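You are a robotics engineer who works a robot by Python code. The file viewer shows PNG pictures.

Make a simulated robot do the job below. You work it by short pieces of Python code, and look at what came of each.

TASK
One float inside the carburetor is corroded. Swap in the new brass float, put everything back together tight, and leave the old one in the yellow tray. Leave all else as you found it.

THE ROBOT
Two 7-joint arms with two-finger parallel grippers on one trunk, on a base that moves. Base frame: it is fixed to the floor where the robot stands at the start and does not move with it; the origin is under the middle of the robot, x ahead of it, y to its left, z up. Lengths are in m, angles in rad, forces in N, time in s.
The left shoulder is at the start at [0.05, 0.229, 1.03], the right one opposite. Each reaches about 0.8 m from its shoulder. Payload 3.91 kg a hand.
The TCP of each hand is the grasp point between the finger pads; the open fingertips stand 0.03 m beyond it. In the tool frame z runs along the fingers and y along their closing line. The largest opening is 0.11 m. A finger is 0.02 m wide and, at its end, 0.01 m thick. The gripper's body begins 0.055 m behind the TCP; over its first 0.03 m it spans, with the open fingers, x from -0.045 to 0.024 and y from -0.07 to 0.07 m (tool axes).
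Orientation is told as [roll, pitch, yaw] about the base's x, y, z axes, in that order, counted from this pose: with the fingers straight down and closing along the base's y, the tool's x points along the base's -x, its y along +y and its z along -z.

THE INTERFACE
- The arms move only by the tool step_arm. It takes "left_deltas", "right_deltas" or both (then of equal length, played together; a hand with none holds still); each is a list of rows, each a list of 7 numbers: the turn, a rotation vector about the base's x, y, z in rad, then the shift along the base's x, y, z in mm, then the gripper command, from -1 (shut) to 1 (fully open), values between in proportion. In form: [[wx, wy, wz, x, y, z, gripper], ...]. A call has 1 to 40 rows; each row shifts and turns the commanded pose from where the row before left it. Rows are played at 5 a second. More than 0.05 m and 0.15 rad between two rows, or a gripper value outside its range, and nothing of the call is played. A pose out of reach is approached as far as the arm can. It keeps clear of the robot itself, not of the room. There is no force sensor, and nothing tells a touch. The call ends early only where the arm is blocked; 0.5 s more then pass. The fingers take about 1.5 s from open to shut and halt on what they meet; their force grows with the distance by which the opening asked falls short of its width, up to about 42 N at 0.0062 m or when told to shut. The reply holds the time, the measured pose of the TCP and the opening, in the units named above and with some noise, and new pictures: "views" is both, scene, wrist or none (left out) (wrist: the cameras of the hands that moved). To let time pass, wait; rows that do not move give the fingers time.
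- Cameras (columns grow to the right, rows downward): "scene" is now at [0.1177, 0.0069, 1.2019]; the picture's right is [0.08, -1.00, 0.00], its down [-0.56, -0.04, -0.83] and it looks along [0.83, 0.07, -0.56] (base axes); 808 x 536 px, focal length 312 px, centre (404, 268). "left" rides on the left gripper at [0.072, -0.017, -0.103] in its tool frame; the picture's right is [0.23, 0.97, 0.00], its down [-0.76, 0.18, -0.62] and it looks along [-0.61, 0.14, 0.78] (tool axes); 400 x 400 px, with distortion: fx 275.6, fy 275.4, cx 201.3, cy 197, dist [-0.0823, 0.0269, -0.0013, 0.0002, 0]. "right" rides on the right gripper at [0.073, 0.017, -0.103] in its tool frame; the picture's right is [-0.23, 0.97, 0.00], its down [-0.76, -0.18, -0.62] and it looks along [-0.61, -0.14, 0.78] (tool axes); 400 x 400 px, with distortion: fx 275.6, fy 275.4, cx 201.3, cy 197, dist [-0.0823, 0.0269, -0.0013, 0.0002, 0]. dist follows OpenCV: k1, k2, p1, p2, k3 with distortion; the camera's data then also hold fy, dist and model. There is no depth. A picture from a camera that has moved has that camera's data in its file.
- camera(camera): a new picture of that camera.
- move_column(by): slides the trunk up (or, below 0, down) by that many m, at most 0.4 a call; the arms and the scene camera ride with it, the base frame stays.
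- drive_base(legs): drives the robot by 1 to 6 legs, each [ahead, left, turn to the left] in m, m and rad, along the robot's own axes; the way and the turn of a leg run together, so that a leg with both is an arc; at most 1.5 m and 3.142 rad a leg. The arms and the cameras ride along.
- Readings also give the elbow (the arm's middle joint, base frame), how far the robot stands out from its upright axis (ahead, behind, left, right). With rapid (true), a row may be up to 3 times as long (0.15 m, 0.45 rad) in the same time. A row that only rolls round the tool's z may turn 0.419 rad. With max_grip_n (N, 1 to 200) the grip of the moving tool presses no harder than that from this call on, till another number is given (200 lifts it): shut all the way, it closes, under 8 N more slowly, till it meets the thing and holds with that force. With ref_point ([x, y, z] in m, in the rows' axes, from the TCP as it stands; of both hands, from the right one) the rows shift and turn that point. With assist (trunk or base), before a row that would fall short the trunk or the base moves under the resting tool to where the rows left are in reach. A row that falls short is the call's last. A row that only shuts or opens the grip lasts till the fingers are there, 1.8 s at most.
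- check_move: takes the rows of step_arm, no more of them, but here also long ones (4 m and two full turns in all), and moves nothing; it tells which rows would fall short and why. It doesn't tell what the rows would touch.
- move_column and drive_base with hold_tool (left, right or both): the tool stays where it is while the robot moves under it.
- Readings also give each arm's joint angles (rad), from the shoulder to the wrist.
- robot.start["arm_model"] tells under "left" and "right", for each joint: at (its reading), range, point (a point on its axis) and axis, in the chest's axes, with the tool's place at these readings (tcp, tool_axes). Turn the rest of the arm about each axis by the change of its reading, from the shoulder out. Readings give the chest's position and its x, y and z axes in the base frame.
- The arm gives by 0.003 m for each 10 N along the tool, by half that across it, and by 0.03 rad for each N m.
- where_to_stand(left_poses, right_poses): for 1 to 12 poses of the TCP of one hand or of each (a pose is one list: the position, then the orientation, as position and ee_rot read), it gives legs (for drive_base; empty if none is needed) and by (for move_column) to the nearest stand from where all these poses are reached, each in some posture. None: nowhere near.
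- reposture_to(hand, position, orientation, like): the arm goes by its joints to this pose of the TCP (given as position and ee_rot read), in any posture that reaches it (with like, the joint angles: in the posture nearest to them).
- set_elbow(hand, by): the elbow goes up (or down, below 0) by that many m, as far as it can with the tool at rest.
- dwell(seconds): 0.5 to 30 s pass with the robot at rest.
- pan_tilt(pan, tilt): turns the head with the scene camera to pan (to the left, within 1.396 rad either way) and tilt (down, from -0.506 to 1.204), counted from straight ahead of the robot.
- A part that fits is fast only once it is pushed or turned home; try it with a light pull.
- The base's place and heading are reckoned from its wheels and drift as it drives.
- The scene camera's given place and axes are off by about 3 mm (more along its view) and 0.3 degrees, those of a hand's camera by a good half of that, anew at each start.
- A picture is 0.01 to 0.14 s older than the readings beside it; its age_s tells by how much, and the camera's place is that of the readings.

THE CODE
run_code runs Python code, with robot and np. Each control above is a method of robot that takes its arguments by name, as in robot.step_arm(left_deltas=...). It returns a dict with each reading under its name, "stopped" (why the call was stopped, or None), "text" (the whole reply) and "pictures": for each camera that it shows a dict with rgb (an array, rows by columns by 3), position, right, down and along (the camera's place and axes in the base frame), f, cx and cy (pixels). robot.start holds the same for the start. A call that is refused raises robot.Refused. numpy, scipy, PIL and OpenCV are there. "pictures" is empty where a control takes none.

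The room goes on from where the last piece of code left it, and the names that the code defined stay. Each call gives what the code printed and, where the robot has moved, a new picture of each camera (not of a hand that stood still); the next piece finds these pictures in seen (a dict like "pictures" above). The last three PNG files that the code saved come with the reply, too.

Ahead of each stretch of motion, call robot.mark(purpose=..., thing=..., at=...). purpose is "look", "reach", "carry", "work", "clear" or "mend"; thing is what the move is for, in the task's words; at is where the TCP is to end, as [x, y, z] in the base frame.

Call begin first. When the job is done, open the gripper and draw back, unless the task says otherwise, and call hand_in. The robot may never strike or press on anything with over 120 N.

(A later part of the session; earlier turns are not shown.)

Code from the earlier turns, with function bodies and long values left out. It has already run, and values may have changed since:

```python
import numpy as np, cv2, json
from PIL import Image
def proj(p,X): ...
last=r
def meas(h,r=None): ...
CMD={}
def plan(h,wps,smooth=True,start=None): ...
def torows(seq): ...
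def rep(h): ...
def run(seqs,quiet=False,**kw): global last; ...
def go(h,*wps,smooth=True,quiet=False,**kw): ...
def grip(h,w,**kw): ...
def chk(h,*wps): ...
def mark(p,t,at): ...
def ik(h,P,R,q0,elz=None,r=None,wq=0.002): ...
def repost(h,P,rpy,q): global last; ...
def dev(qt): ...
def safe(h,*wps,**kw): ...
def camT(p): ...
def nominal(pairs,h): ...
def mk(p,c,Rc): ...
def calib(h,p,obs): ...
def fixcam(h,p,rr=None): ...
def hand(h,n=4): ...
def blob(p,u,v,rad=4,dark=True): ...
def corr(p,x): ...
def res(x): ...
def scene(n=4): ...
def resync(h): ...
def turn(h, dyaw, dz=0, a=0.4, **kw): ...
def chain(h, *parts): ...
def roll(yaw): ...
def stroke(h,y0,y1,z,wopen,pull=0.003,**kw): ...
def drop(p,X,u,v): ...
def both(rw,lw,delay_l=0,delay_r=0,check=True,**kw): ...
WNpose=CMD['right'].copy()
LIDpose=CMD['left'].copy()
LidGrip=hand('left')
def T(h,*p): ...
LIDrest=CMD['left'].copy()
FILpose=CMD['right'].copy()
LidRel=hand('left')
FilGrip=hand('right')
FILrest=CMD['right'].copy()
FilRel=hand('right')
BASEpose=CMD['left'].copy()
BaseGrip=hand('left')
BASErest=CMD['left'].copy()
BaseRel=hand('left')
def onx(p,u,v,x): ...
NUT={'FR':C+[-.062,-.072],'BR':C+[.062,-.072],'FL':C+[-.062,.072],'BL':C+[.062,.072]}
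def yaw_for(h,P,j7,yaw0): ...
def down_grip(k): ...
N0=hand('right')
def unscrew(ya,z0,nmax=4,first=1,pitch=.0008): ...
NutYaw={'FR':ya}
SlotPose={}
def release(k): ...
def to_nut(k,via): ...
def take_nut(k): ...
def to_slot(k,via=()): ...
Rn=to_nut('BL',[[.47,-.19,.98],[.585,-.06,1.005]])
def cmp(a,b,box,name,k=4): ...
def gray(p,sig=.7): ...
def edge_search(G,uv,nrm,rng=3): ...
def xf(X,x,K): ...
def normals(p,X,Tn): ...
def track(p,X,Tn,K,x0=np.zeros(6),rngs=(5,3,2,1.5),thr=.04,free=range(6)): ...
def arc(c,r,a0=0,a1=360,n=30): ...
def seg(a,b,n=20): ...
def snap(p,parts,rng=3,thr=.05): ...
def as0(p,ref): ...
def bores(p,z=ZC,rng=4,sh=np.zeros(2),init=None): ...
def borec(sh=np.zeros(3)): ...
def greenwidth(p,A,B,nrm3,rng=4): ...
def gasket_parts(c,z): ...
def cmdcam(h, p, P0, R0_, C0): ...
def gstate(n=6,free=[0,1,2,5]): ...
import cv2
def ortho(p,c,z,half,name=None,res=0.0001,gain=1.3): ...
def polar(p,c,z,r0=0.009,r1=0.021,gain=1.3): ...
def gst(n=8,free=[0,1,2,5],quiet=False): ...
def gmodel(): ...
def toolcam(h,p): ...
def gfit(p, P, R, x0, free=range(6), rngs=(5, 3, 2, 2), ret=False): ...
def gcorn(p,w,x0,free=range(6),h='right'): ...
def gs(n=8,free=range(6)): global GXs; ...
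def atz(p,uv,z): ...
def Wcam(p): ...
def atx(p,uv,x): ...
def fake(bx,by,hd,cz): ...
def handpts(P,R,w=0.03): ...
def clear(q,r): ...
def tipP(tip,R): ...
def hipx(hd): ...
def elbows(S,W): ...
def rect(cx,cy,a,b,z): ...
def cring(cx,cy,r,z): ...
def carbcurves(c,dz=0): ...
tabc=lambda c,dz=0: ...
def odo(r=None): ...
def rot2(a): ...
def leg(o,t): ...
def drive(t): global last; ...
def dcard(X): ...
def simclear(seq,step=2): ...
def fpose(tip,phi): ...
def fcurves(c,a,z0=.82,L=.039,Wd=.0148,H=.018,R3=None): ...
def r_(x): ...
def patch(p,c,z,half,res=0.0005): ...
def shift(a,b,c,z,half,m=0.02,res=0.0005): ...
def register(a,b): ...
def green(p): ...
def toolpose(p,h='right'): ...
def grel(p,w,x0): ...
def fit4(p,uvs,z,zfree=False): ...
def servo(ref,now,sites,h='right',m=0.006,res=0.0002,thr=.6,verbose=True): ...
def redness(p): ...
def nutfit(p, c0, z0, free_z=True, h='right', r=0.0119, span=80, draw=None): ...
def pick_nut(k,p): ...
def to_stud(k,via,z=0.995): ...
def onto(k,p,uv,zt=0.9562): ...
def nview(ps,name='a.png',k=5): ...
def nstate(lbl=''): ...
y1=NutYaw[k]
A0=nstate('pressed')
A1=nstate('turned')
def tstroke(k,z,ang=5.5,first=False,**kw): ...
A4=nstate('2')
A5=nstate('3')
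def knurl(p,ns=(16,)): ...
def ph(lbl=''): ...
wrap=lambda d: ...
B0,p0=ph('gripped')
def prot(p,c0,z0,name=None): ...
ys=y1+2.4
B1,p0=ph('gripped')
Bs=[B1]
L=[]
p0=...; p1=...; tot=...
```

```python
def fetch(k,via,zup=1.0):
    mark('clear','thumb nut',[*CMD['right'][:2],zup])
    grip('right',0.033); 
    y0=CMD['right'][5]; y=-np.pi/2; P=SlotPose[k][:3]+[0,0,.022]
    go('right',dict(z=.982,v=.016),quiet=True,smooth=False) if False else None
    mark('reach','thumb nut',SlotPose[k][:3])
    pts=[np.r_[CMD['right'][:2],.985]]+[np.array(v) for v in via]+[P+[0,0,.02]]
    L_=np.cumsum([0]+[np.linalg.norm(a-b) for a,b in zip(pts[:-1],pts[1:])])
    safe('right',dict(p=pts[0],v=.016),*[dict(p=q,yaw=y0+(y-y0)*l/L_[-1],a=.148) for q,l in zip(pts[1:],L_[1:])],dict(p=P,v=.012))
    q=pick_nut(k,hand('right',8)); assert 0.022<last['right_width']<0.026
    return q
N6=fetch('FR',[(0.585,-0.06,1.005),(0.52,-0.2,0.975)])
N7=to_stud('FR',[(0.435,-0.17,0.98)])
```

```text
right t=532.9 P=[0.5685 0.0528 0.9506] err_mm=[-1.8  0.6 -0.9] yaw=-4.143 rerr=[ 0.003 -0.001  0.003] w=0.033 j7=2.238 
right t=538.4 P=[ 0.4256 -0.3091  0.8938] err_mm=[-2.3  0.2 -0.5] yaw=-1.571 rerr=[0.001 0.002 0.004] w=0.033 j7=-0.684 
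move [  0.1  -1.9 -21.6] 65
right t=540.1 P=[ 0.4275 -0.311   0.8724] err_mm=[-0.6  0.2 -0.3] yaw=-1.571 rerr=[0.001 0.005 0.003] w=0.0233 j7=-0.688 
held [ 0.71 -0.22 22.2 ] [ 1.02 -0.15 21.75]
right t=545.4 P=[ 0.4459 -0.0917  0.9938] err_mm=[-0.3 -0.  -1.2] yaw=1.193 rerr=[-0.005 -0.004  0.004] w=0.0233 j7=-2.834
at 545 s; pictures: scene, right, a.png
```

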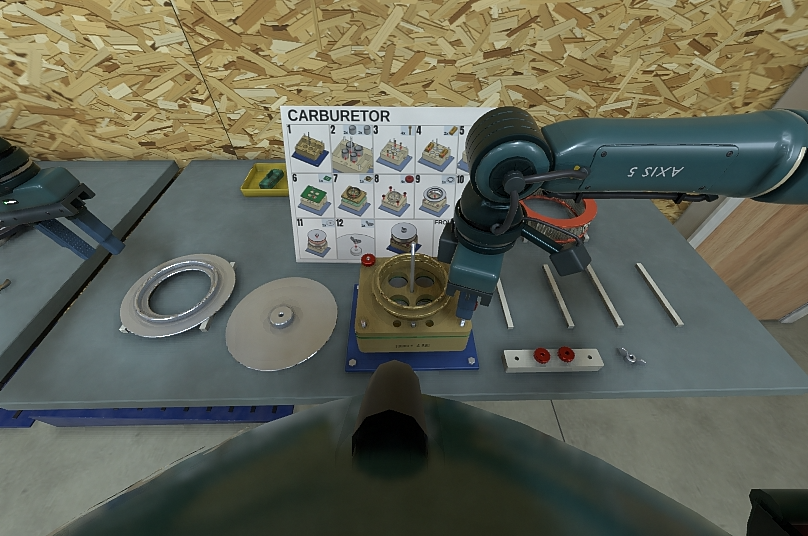

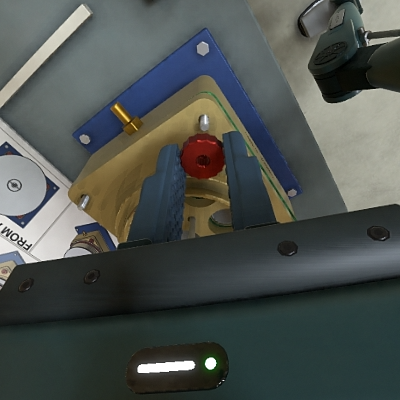

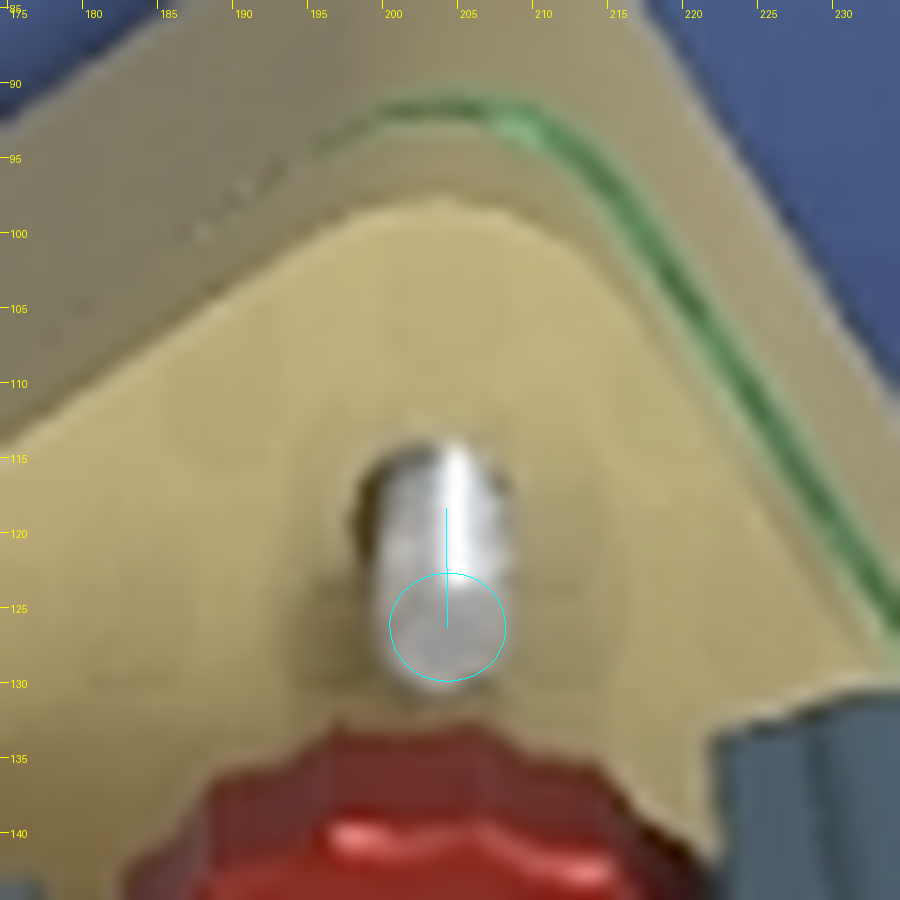

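```python
def pview(ps,name='b.png'):
    L=[]
    for p_ in ps:
        P,R=toolpose(p_); L.append(prot(p_,P[:2],P[2]-.0222)[40:360,40:360] if False else prot(p_,P[:2],P[2]-.0222))
    Image.fromarray(np.hstack(L)).save(name)
def start_nut(k,p,uv):
    P,R=toolpose(p); x,t,n=nutfit(p,P[:2],P[2]-.0222,False); s=atz(p,uv,.931); d=s[:2]-x[:2]; print('stud',np.round(s,4),'move',np.round(d*1000,2),'held',np.round(t*1000,2))
    assert np.abs(d).max()<.004
    go('right',dict(d=[d[0],d[1],-.014],v=.014),dict(z=.966,v=.009),dict(z=.9562,v=.003),quiet=True)
    q,_=ph('on stud'); P,R=toolpose(q); t2=nutfit(q,P[:2],P[2]-.0222,False)[1]
    g=redness(q)[154:161,200:207].min()
    if abs(t2[0]-t[0])>.0008 or g>.25: nview([p,q]); raise RuntimeError(f'not on {g}')
    mark('work','thumb nut',[*NUT[k],.952])
    run({'right':chain('right',[dict(z=.9535,n=1,raw=1)],roll(NutYaw[k]),('g',0.032))},quiet=True)
    q2,_=ph('first stroke'); nview([q,q2]); pview([q,q2]); return q2
A2=start_nut('FR',N7,(203.4,126.3))
```

```text
stud [ 0.4449 -0.0929  0.931 ] move [-1.11 -0.39] held [ 0.63 -0.25 22.2 ]
on stud phase 0.017 amp 0.085 nut [ 0.46 -0.2 ] yaw err 0.004 w 0.0233 z 0.9555
first stroke phase 0.105 amp 0.225 nut [-1.   -0.31] yaw err -0.002 w 0.0322 z 0.9528
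at 552 s; pictures: scene, right, a.png, b.png
```

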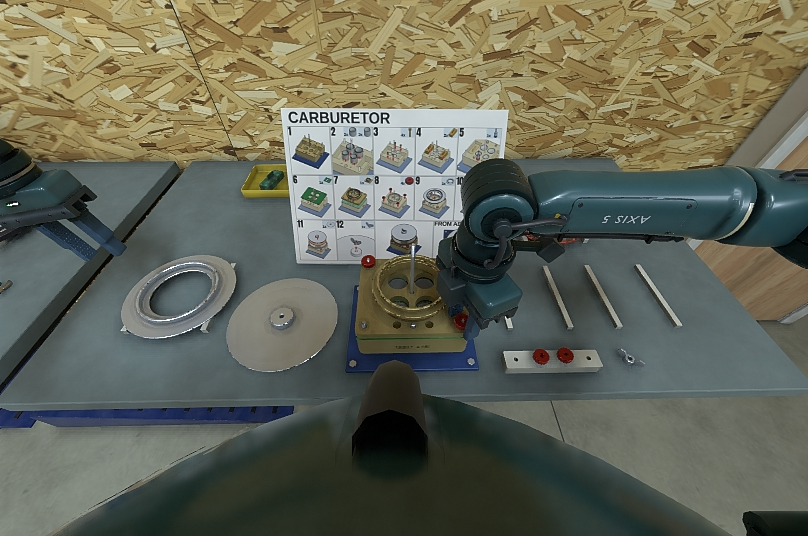

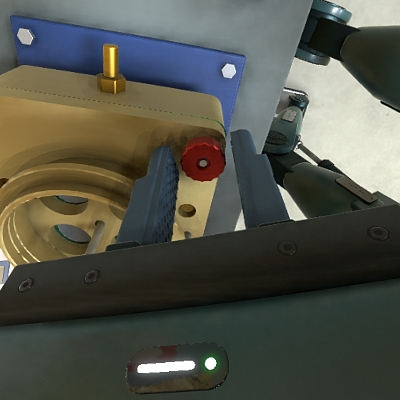

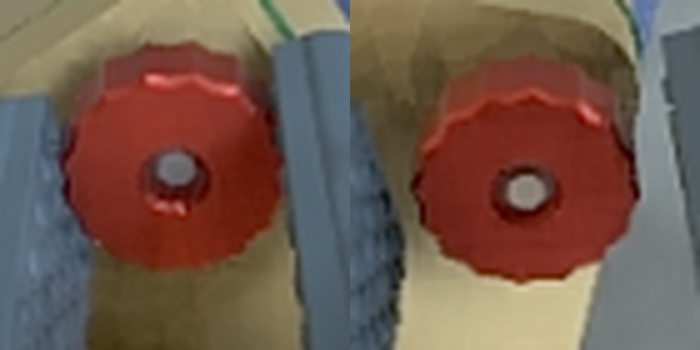

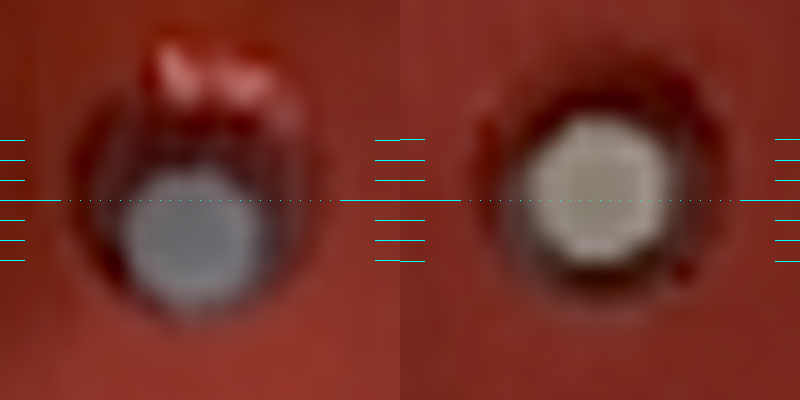

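```python
def finish_nut(k):
    y1=NutYaw[k]; y0=y1+5.5
    for z in(0.9532,0.9523):
        run({'right':chain('right',[dict(z=z,n=1,raw=1)],roll(y0),('g',0.),roll(y1),('g',0.032))},quiet=True)
    run({'right':chain('right',[dict(z=0.9518,n=1,raw=1)],roll(y0),('g',0.))},quiet=True)
    qa,pa=ph('4th gripped')
    go('right',dict(yaw=y1+1.6,a=.41),dict(yaw=y1,a=.27),quiet=True)
    qb,pb=ph('4th turned'); print('   slip mod pitch',round(wrap(pb-pa),3),'j7',last['right_joint angles'][6])
    go('right',dict(yaw=y1-0.16,a=.16),quiet=True)
    qc,pc=ph('test'); s=wrap(pc-pb); print('   slip',round(s,3)); nview([qa,qb,qc]); pview([qa,qb,qc]); return s
s=finish_nut('FR')
```

```text
4th gripped phase 0.193 amp 0.226 nut [-0.83 -0.05] yaw err -0.0 w 0.0237 z 0.9501
4th turned phase 0.09 amp 0.265 nut [-0.68 -0.15] yaw err 0.004 w 0.0231 z 0.9497
   slip mod pitch -0.103 j7 2.665
test phase -0.183 amp 0.241 nut [-0.36 -0.11] yaw err 0.01 w 0.0232 z 0.9497
   slip 0.12
at 576 s; pictures: scene, right, a.png, b.png
```

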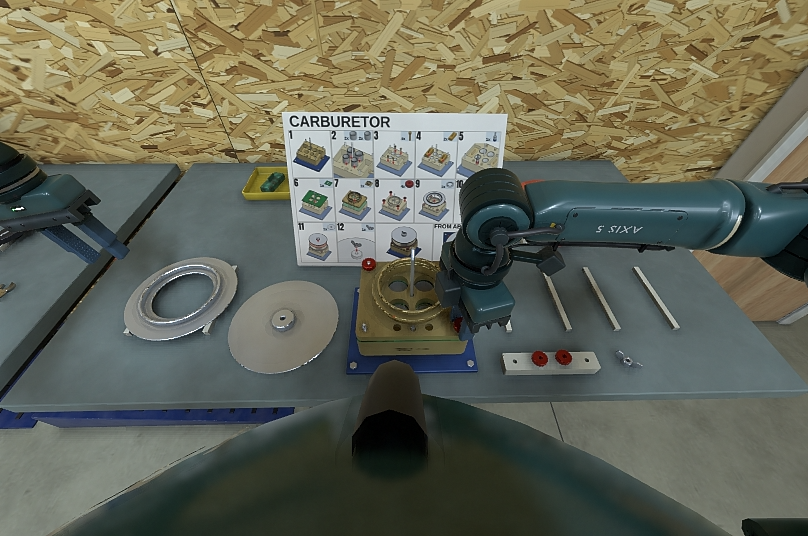

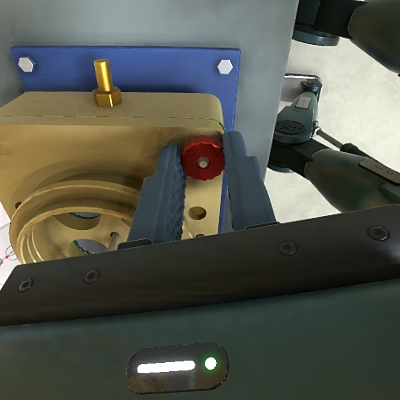

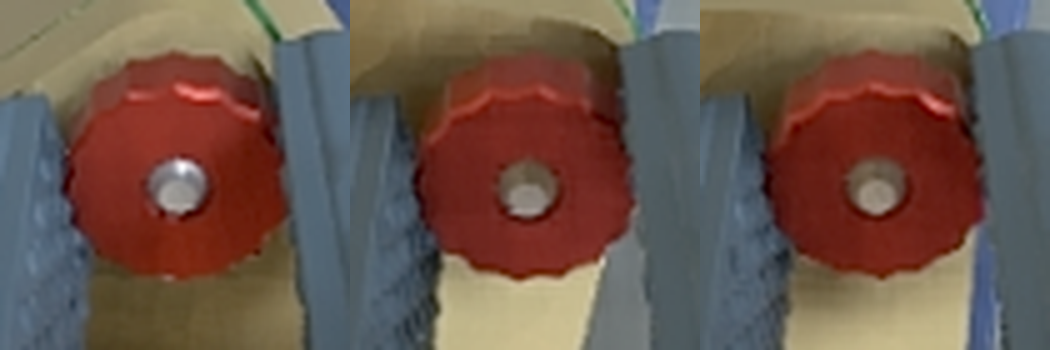

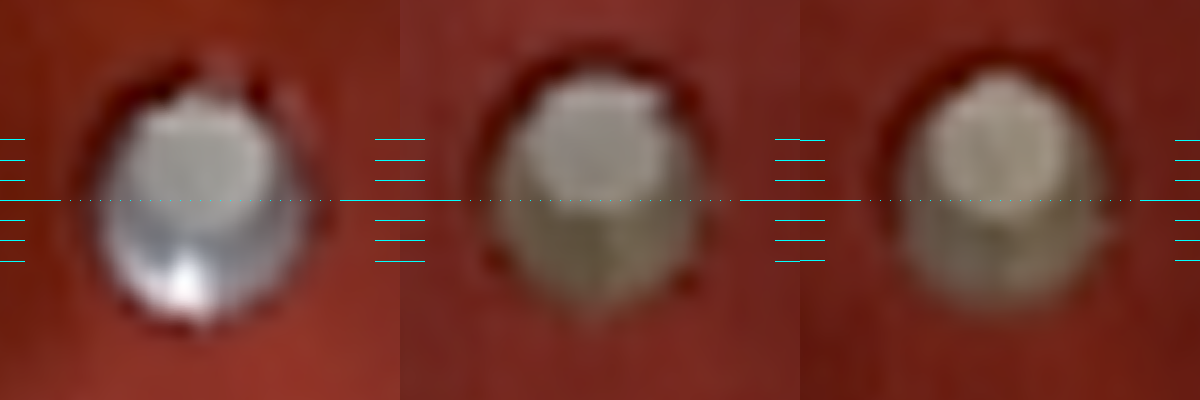

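```python
q,pc=ph('before'); go('right',dict(yaw=CMD['right'][5]-0.15,a=.15),quiet=True); q,pd=ph('test'); s=wrap(pd-pc); print('slip',s)
if s>0.11:
    N6=fetch('FL',[(0.435,-0.17,0.97)])
    N7=to_stud('FL',[(0.425,-0.17,0.975),(0.425,-0.05,1.0)])
```

```text
before phase -0.181 amp 0.244 nut [-0.37 -0.11] yaw err 0.01 w 0.0232 z 0.9497
test phase -0.072 amp 0.208 nut [-0.33 -0.13] yaw err 0.006 w 0.0237 z 0.9497
slip 0.10899999999999999
at 577 s; pictures: scene, right
```

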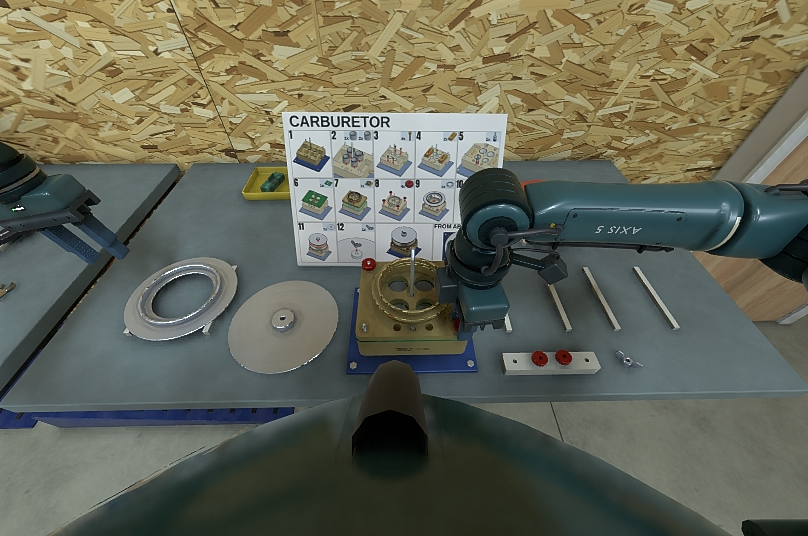

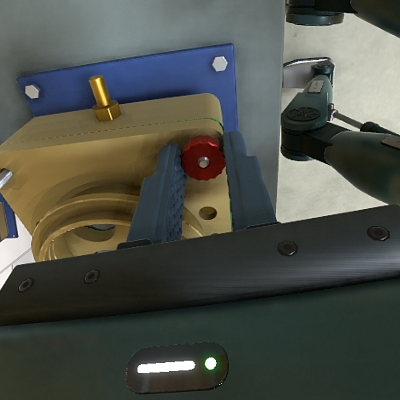

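```python
def wphase(lbl):
    q,p_=ph(lbl); return q,wrap(p_+CMD['right'][5])
def snug(k,n=2,a=0.5):
    y=NutYaw[k]+n*a-0.1
    run({'right':chain('right',('g',0.032),[dict(z=0.9525,n=1,raw=1)],roll(y),('g',0.))},quiet=True)
    q,w0=wphase('gripped'); Q=[q]
    for i in range(n):
        go('right',dict(yaw=CMD['right'][5]-a,a=.17),quiet=True); q,w1=wphase('turned'); Q.append(q); print('   nut turned (mod pitch)',round(wrap(w1-w0),3)); w0=w1
    nview(Q)
print('world phase now',wrap(pd+CMD['right'][5]))
snug('FR')
```

```text
world phase now 0.022912941764480665
gripped phase -0.102 amp 0.147 nut [-0.2  -0.01] yaw err 0.003 w 0.0234 z 0.9506
turned phase -0.0 amp 0.138 nut [-0.11  0.03] yaw err 0.004 w 0.0234 z 0.9506
   nut turned (mod pitch) -0.005
turned phase 0.093 amp 0.184 nut [0.28 0.01] yaw err -0.002 w 0.0233 z 0.9506
   nut turned (mod pitch) -0.014
at 582 s; pictures: scene, right, a.png
```

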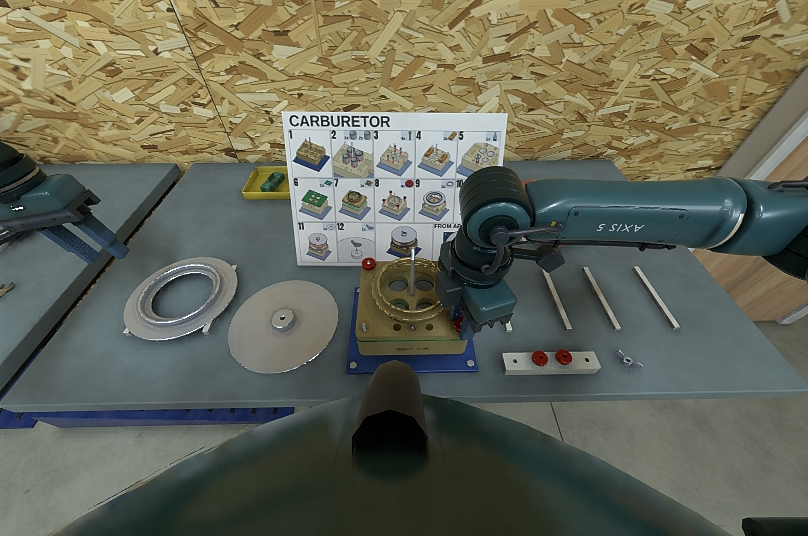

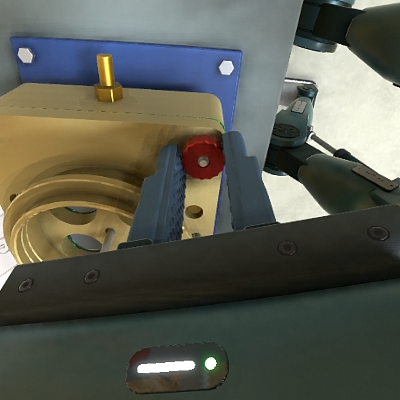

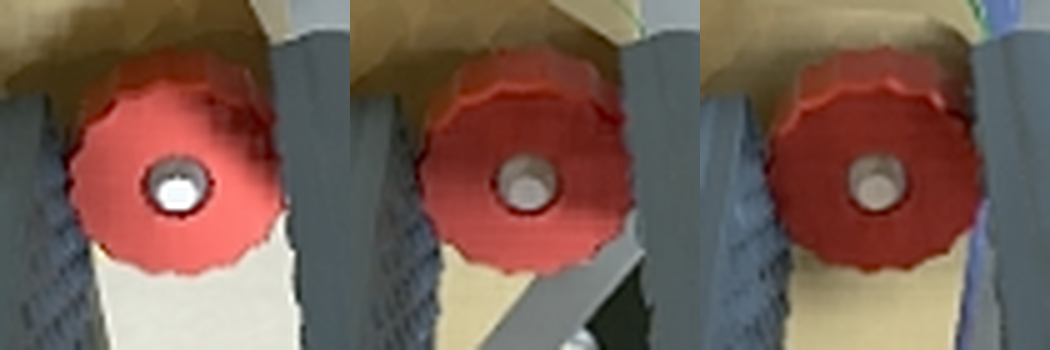

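```python
N6=fetch('FL',[(0.435,-0.17,0.97)])
N7=to_stud('FL',[(0.425,-0.17,0.98),(0.425,-0.05,1.003)])
```

```text
right t=582.6 P=[ 0.4431 -0.0919  0.9506] err_mm=[-2.   0.2 -1.9] yaw=-4.407 rerr=[-0.    -0.002 -0.004] w=0.0328 j7=2.77 
right t=588.5 P=[ 0.4255 -0.2295  0.894 ] err_mm=[-2.4 -0.2 -1.3] yaw=-1.571 rerr=[0.003 0.004 0.   ] w=0.0328 j7=-0.401 
move [ -1.2  -0.  -21.8] 65
right t=590.2 P=[ 0.4253 -0.2288  0.8728] err_mm=[-1.4  0.5 -0.7] yaw=-1.571 rerr=[0.003 0.004 0.   ] w=0.0236 j7=-0.398 
held [ 0.23 -0.03 22.2 ] [ 0.07 -0.07 22.43]
right t=596.0 P=[0.4436 0.0518 0.9939] err_mm=[-2.6 -0.5 -1.1] yaw=1.332 rerr=[-0.001  0.001 -0.004] w=0.0236 j7=-2.813
at 596 s; pictures: scene, right, a.png
```

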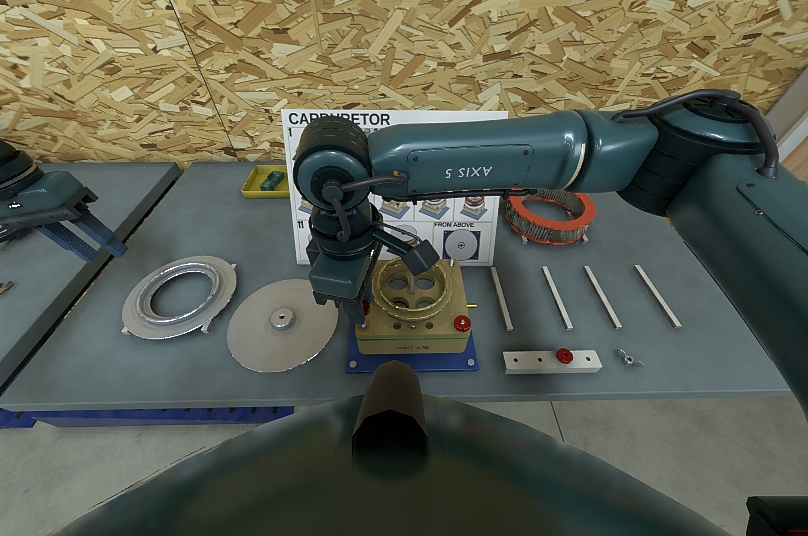

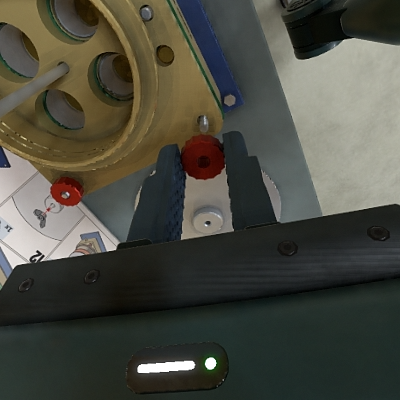

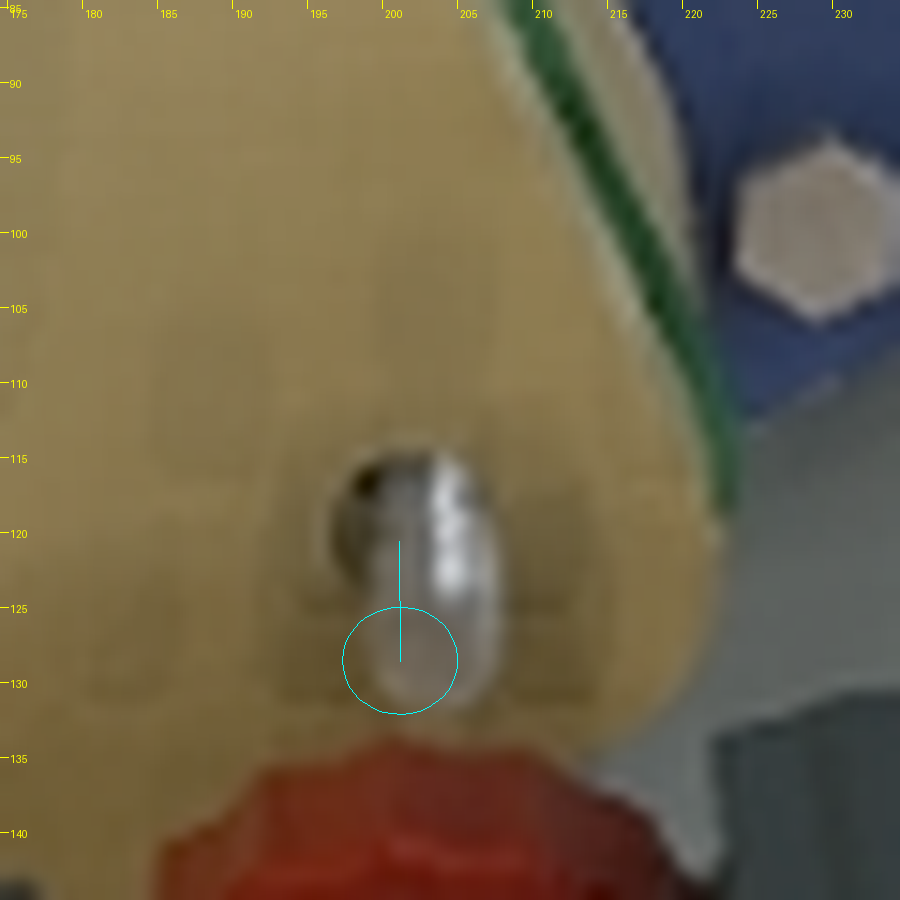

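```python
A2=start_nut('FL',N7,(202.7,127.4))
```

```text
stud [0.4431 0.0512 0.931 ] move [-0.37 -0.31] held [ 0.24 -0.01 22.2 ]
on stud phase -0.15 amp 0.216 nut [ 0.21 -0.07] yaw err 0.005 w 0.0236 z 0.9548
first stroke phase -0.141 amp 0.217 nut [-2.56  0.21] yaw err -0.001 w 0.032 z 0.9526
at 602 s; pictures: scene, right, a.png, b.png
```

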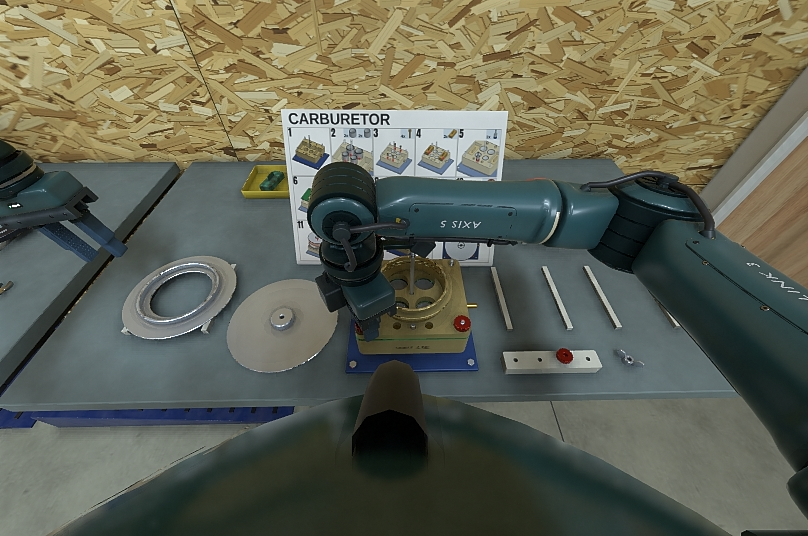

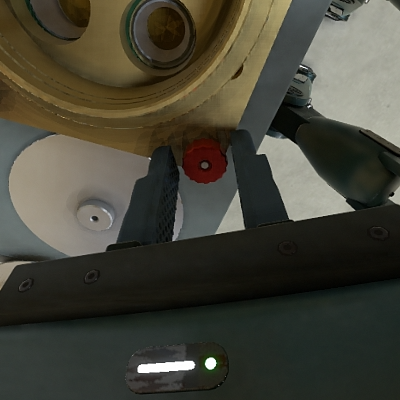

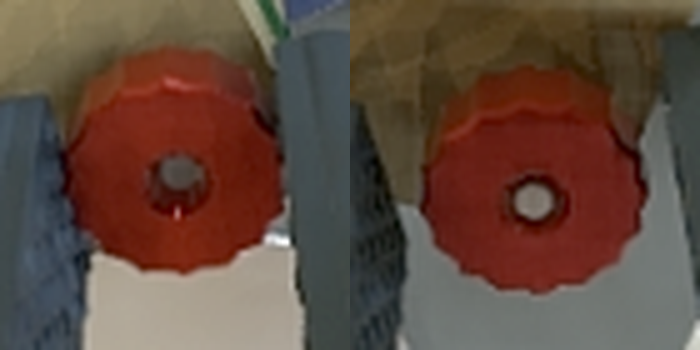

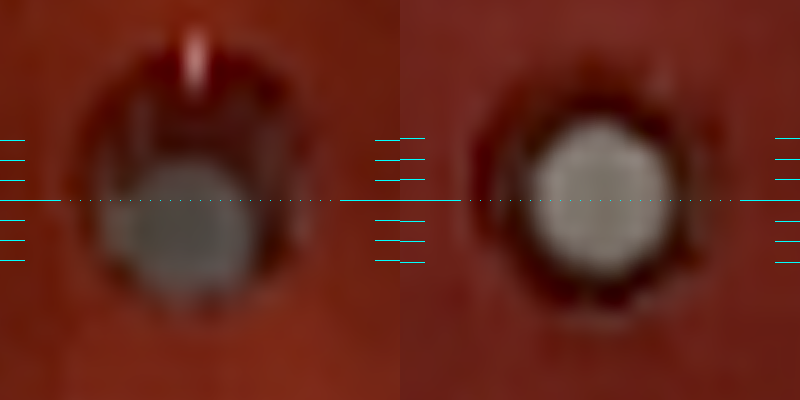

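```python
print(NutYaw, last['right_joint angles'])
try:
    print(prot(A2))
except Exception as e: print(e)
```

```text
{'FR': np.float64(-4.307476038620209), 'BR': np.float64(-4.682425474550442), 'FL': np.float64(-4.167633832096895), 'BL': np.float64(-4.592513527270592)} [1.358, 0.119, -1.478, 1.792, -1.763, 1.681, 2.662]
prot() missing 2 required positional arguments: 'c0' and 'z0'
at 602 s; pictures: none, as the robot has not moved
```

```python
def finish_nut(k,ext=0.12):
    y1=NutYaw[k]-ext; y0=NutYaw[k]+5.5
    for z in(0.9532,0.9523):
        run({'right':chain('right',[dict(z=z,n=1,raw=1)],roll(y0),('g',0.),roll(y1),('g',0.032))},quiet=True)
    run({'right':chain('right',[dict(z=0.9518,n=1,raw=1)],roll(y0),('g',0.))},quiet=True)
    qa,pa=ph('4th gripped')
    go('right',dict(yaw=y1+1.6,a=.41),dict(yaw=y1,a=.27),quiet=True)
    qb,pb=ph('4th turned'); print('   slip mod pitch',round(wrap(pb-pa),3),'j7',last['right_joint angles'][6])
    go('right',dict(yaw=y1-0.16,a=.16),quiet=True)
    qc,pc=ph('test'); s=wrap(pc-pb); print('   slip',round(s,3)); nview([qa,qb,qc]); pview([qa,qb,qc]); return s
mark('work','thumb nut',[*NUT['FL'],.952])
finish_nut('FL')
```

```text
4th gripped phase 0.079 amp 0.233 nut [-0.59 -0.18] yaw err 0.005 w 0.0239 z 0.9507
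4th turned phase 0.172 amp 0.256 nut [-1.36 -0.24] yaw err 0.009 w 0.0238 z 0.9504
   slip mod pitch 0.093 j7 2.775
test phase -0.072 amp 0.207 nut [-1.04 -0.25] yaw err 0.005 w 0.0239 z 0.9504
   slip 0.149
at 627 s; pictures: scene, right, a.png, b.png
```

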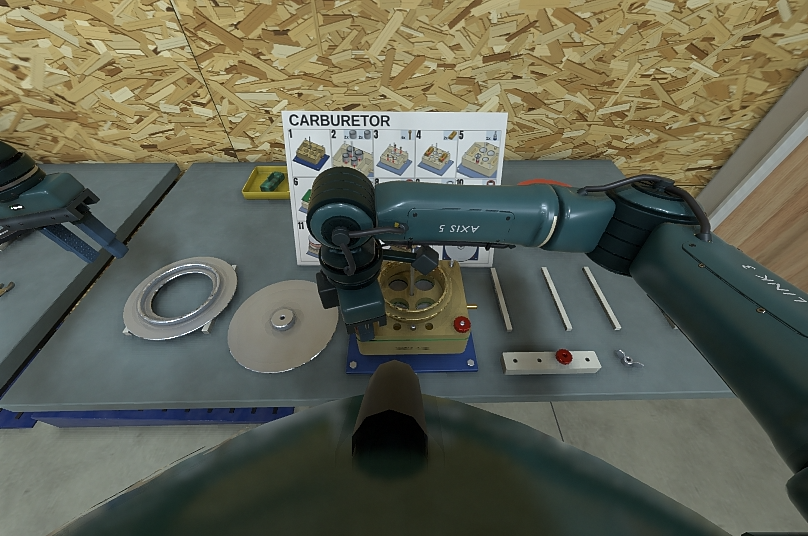

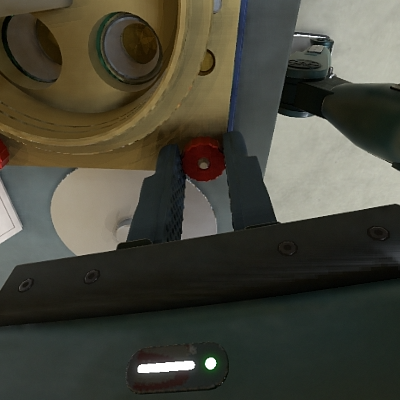

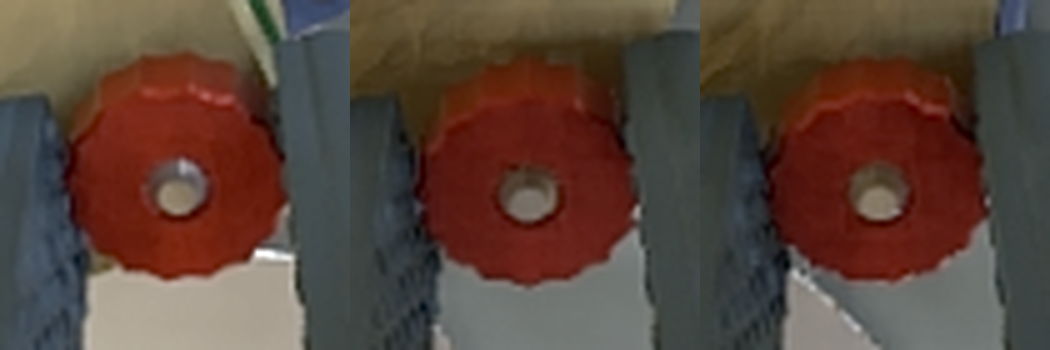

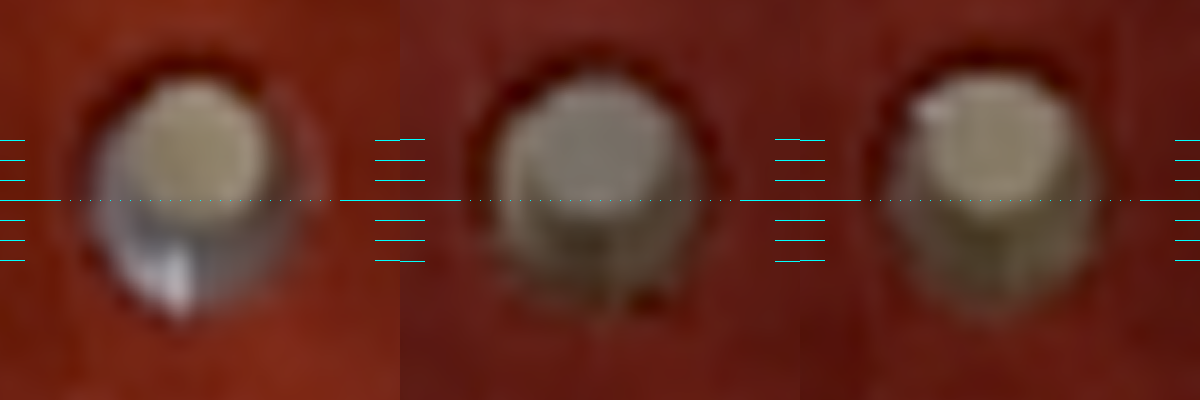

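```python
N6=fetch('BR',[(0.425,-0.05,1.003),(0.425,-0.17,0.98)])
N7=to_stud('BR',[(0.48,-0.2,0.975)])
print(CMD['right'], meas('right'))
```

```text
right t=627.4 P=[0.4443 0.0516 0.9504] err_mm=[-1.5 -0.4 -1.4] yaw=-4.448 rerr=[-0.003 -0.005  0.004] w=0.0329 j7=2.937 
right t=633.2 P=[ 0.4271 -0.2701  0.8934] err_mm=[-0.8 -0.8 -1.3] yaw=-1.571 rerr=[0.004 0.003 0.   ] w=0.0329 j7=-0.559 
move [  0.4   0.5 -21.2] 65
right t=634.8 P=[ 0.4269 -0.2682  0.8723] err_mm=[-1.5  0.6 -1.2] yaw=-1.571 rerr=[0.005 0.005 0.   ] w=0.0237 j7=-0.555 
held [ 0.21 -0.08 22.2 ] [ 1.06  0.11 20.99]
right t=639.6 P=[ 0.569  -0.0927  0.9959] err_mm=[-1.2 -1.   0.9] yaw=0.818 rerr=[-0.001 -0.004 -0.002] w=0.0237 j7=-2.826 
[ 0.5702 -0.0917  0.995   0.      0.      0.8176  0.    ] (array([ 0.569 , -0.0927,  0.9959]), array([[-0.6855, -0.7281,  0.0043],
       [-0.7281,  0.6855, -0.0013],
       [-0.002 , -0.004 , -1.    ]]))
at 640 s; pictures: scene, right, a.png
```

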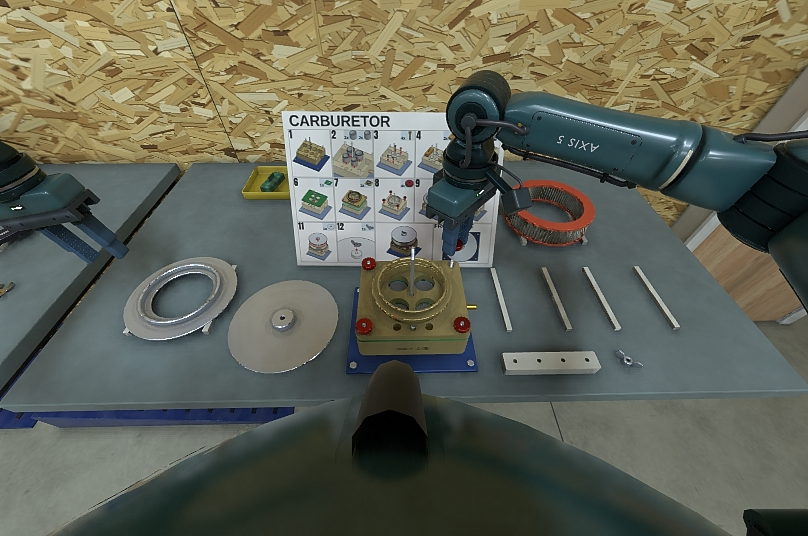

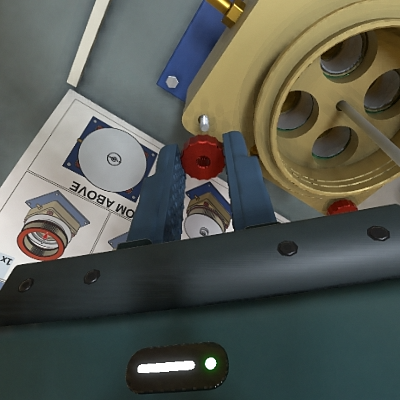

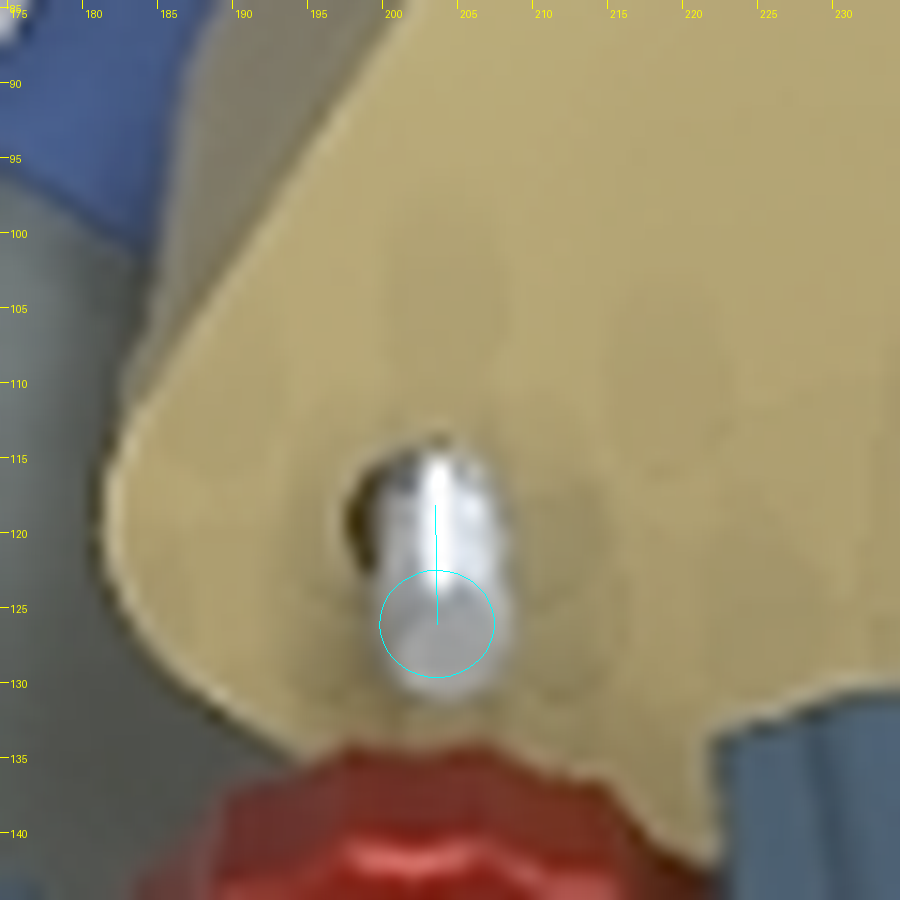

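```python
A2=start_nut('BR',N7,(204.1,127.3))
```

```text
stud [ 0.5689 -0.0918  0.931 ] move [-0.25  0.92] held [-0.02 -0.04 22.2 ]
on stud phase -0.016 amp 0.14 nut [-0.19 -0.03] yaw err -0.002 w 0.0237 z 0.955
first stroke phase 0.042 amp 0.184 nut [1.58 1.14] yaw err 0.001 w 0.0319 z 0.9537
at 646 s; pictures: scene, right, a.png, b.png
```

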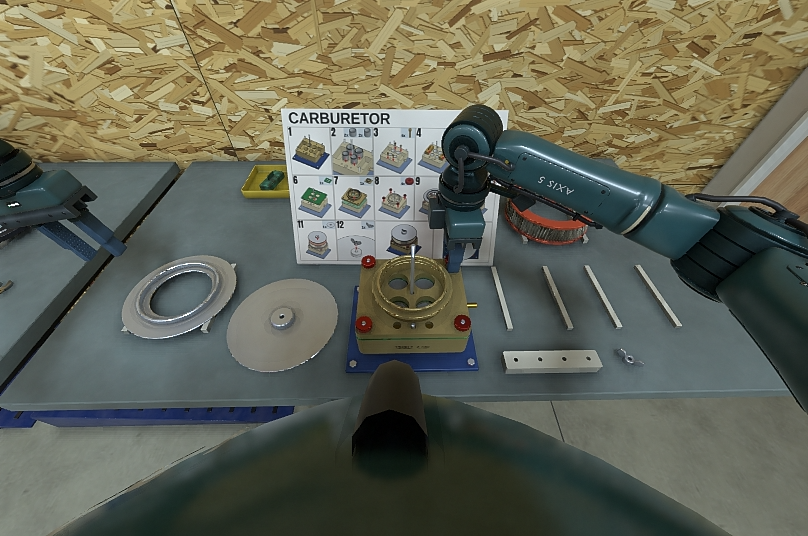

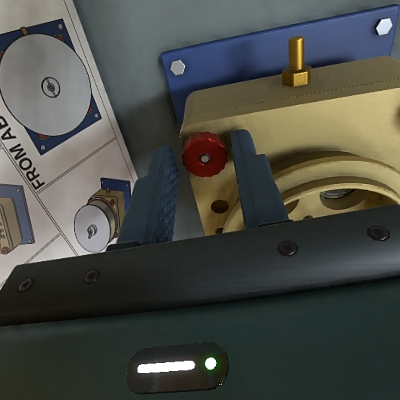

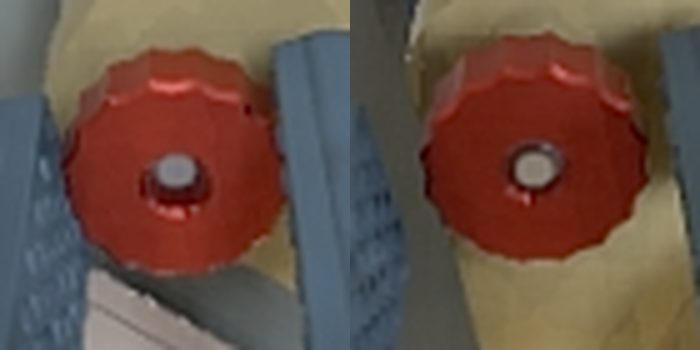

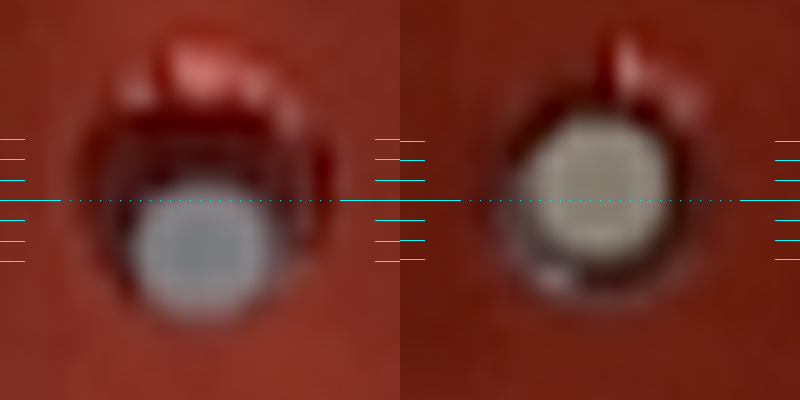

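```python
print(last['right_joint angles'][6])
mark('work','thumb nut',[*NUT['BR'],.952])
finish_nut('BR')
```

```text
2.632
4th gripped phase -0.165 amp 0.251 nut [ 0.45 -0.13] yaw err 0.007 w 0.0234 z 0.9512
4th turned phase -0.117 amp 0.242 nut [ 0.79 -0.07] yaw err 0.015 w 0.0234 z 0.9516
   slip mod pitch 0.048 j7 2.742
test phase 0.081 amp 0.135 nut [ 1.01 -0.11] yaw err 0.008 w 0.0235 z 0.9516
   slip -0.195
at 670 s; pictures: scene, right, a.png, b.png
```

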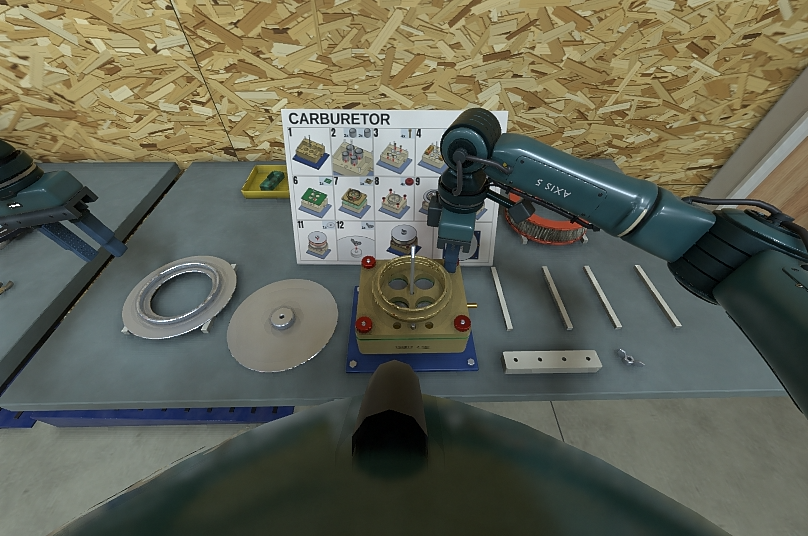

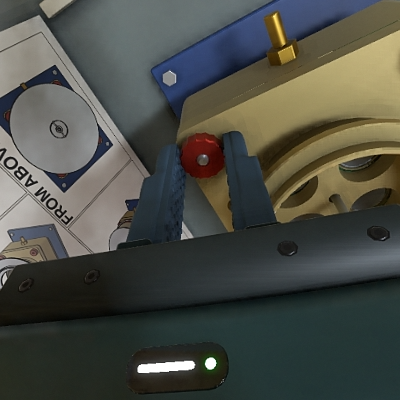

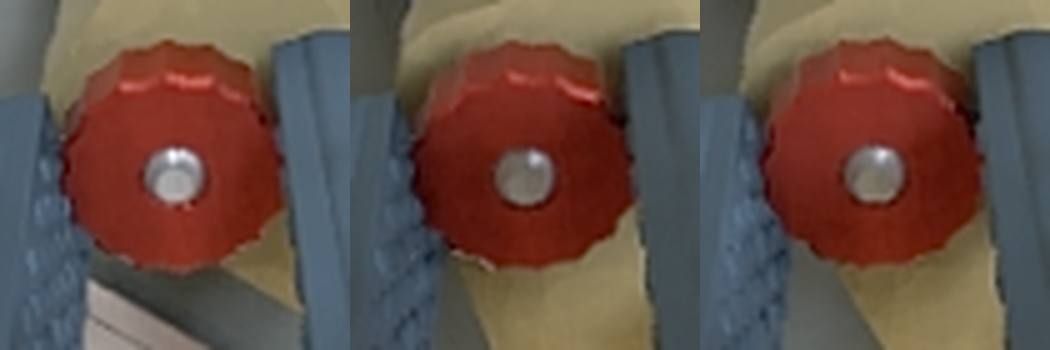

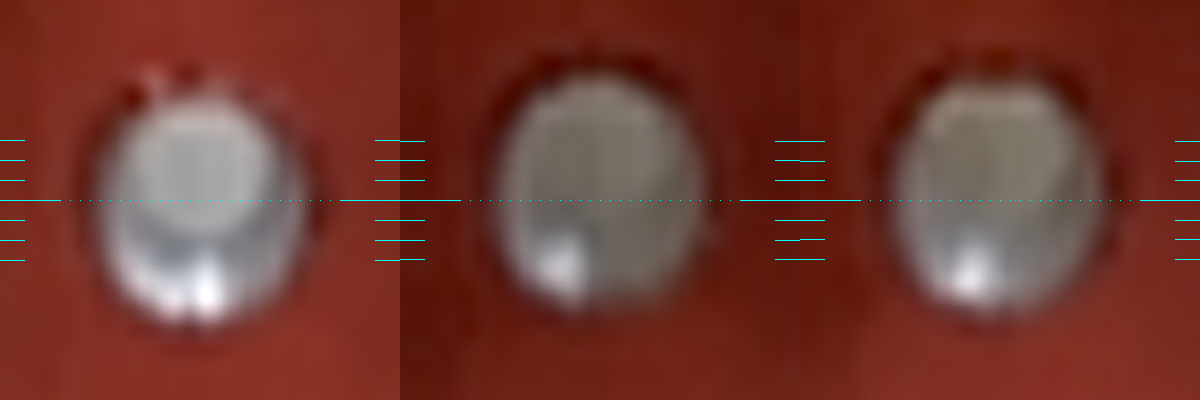

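```python
print(BASErest,BASEpose,FILrest,FILpose,LIDrest,LIDpose,WNpose)
Image.fromarray(np.vstack([np.hstack([BaseGrip['rgb'],BaseRel['rgb'],hand('left',4)['rgb']]),np.hstack([FilGrip['rgb'],FilRel['rgb'],FilRel['rgb']*0]),np.hstack([LidGrip['rgb'],LidRel['rgb'],FilRel['rgb']*0])]).astype(np.uint8)).save('a.png')
for n in 'BaseGrip BaseRel FilGrip FilRel LidGrip LidRel'.split():
    p=globals()[n]; h='right' if n[0]=='F' else 'left'; P,R=toolpose(p,h); print(n,np.round(P,4),np.round(R,3).tolist())
```

```text
[ 0.58    0.513   0.8628 -0.2967  0.      0.003   0.043 ] [ 0.5064  0.0707  0.9737 -0.2967  0.      0.003   0.043 ] [ 0.715  -0.359   0.885   0.      0.     -1.5708  0.042 ] [ 0.4237 -0.0192  0.9988  0.      0.     -1.5708  0.042 ] [0.52  0.215 0.855 0.    0.    0.003 0.   ] [ 0.5064 -0.0205  1.031   0.      0.      0.003   0.055 ] [ 0.43   -0.385   0.8508  0.      0.     -0.8     0.    ]
BaseGrip [0.5063 0.0708 0.9736] [[-1.0, -0.004, -0.001], [-0.004, 0.956, -0.295], [0.002, -0.295, -0.956]]
BaseRel [0.5802 0.5122 0.863 ] [[-1.0, -0.001, -0.001], [-0.001, 0.956, -0.295], [0.001, -0.295, -0.956]]
FilGrip [ 0.4219 -0.0206  0.9986] [[-0.001, 1.0, -0.002], [1.0, 0.001, 0.001], [0.001, -0.002, -1.0]]
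FilRel [ 0.7127 -0.3601  0.8847] [[0.0, 1.0, 0.003], [1.0, -0.0, 0.003], [0.003, 0.003, -1.0]]
LidGrip [ 0.5059 -0.0206  1.0303] [[-1.0, -0.006, 0.001], [-0.006, 1.0, -0.003], [-0.001, -0.003, -1.0]]
LidRel [0.5207 0.2151 0.8544] [[-1.0, -0.006, 0.001], [-0.006, 1.0, -0.003], [-0.001, -0.003, -1.0]]
at 670 s; pictures: a.png
```

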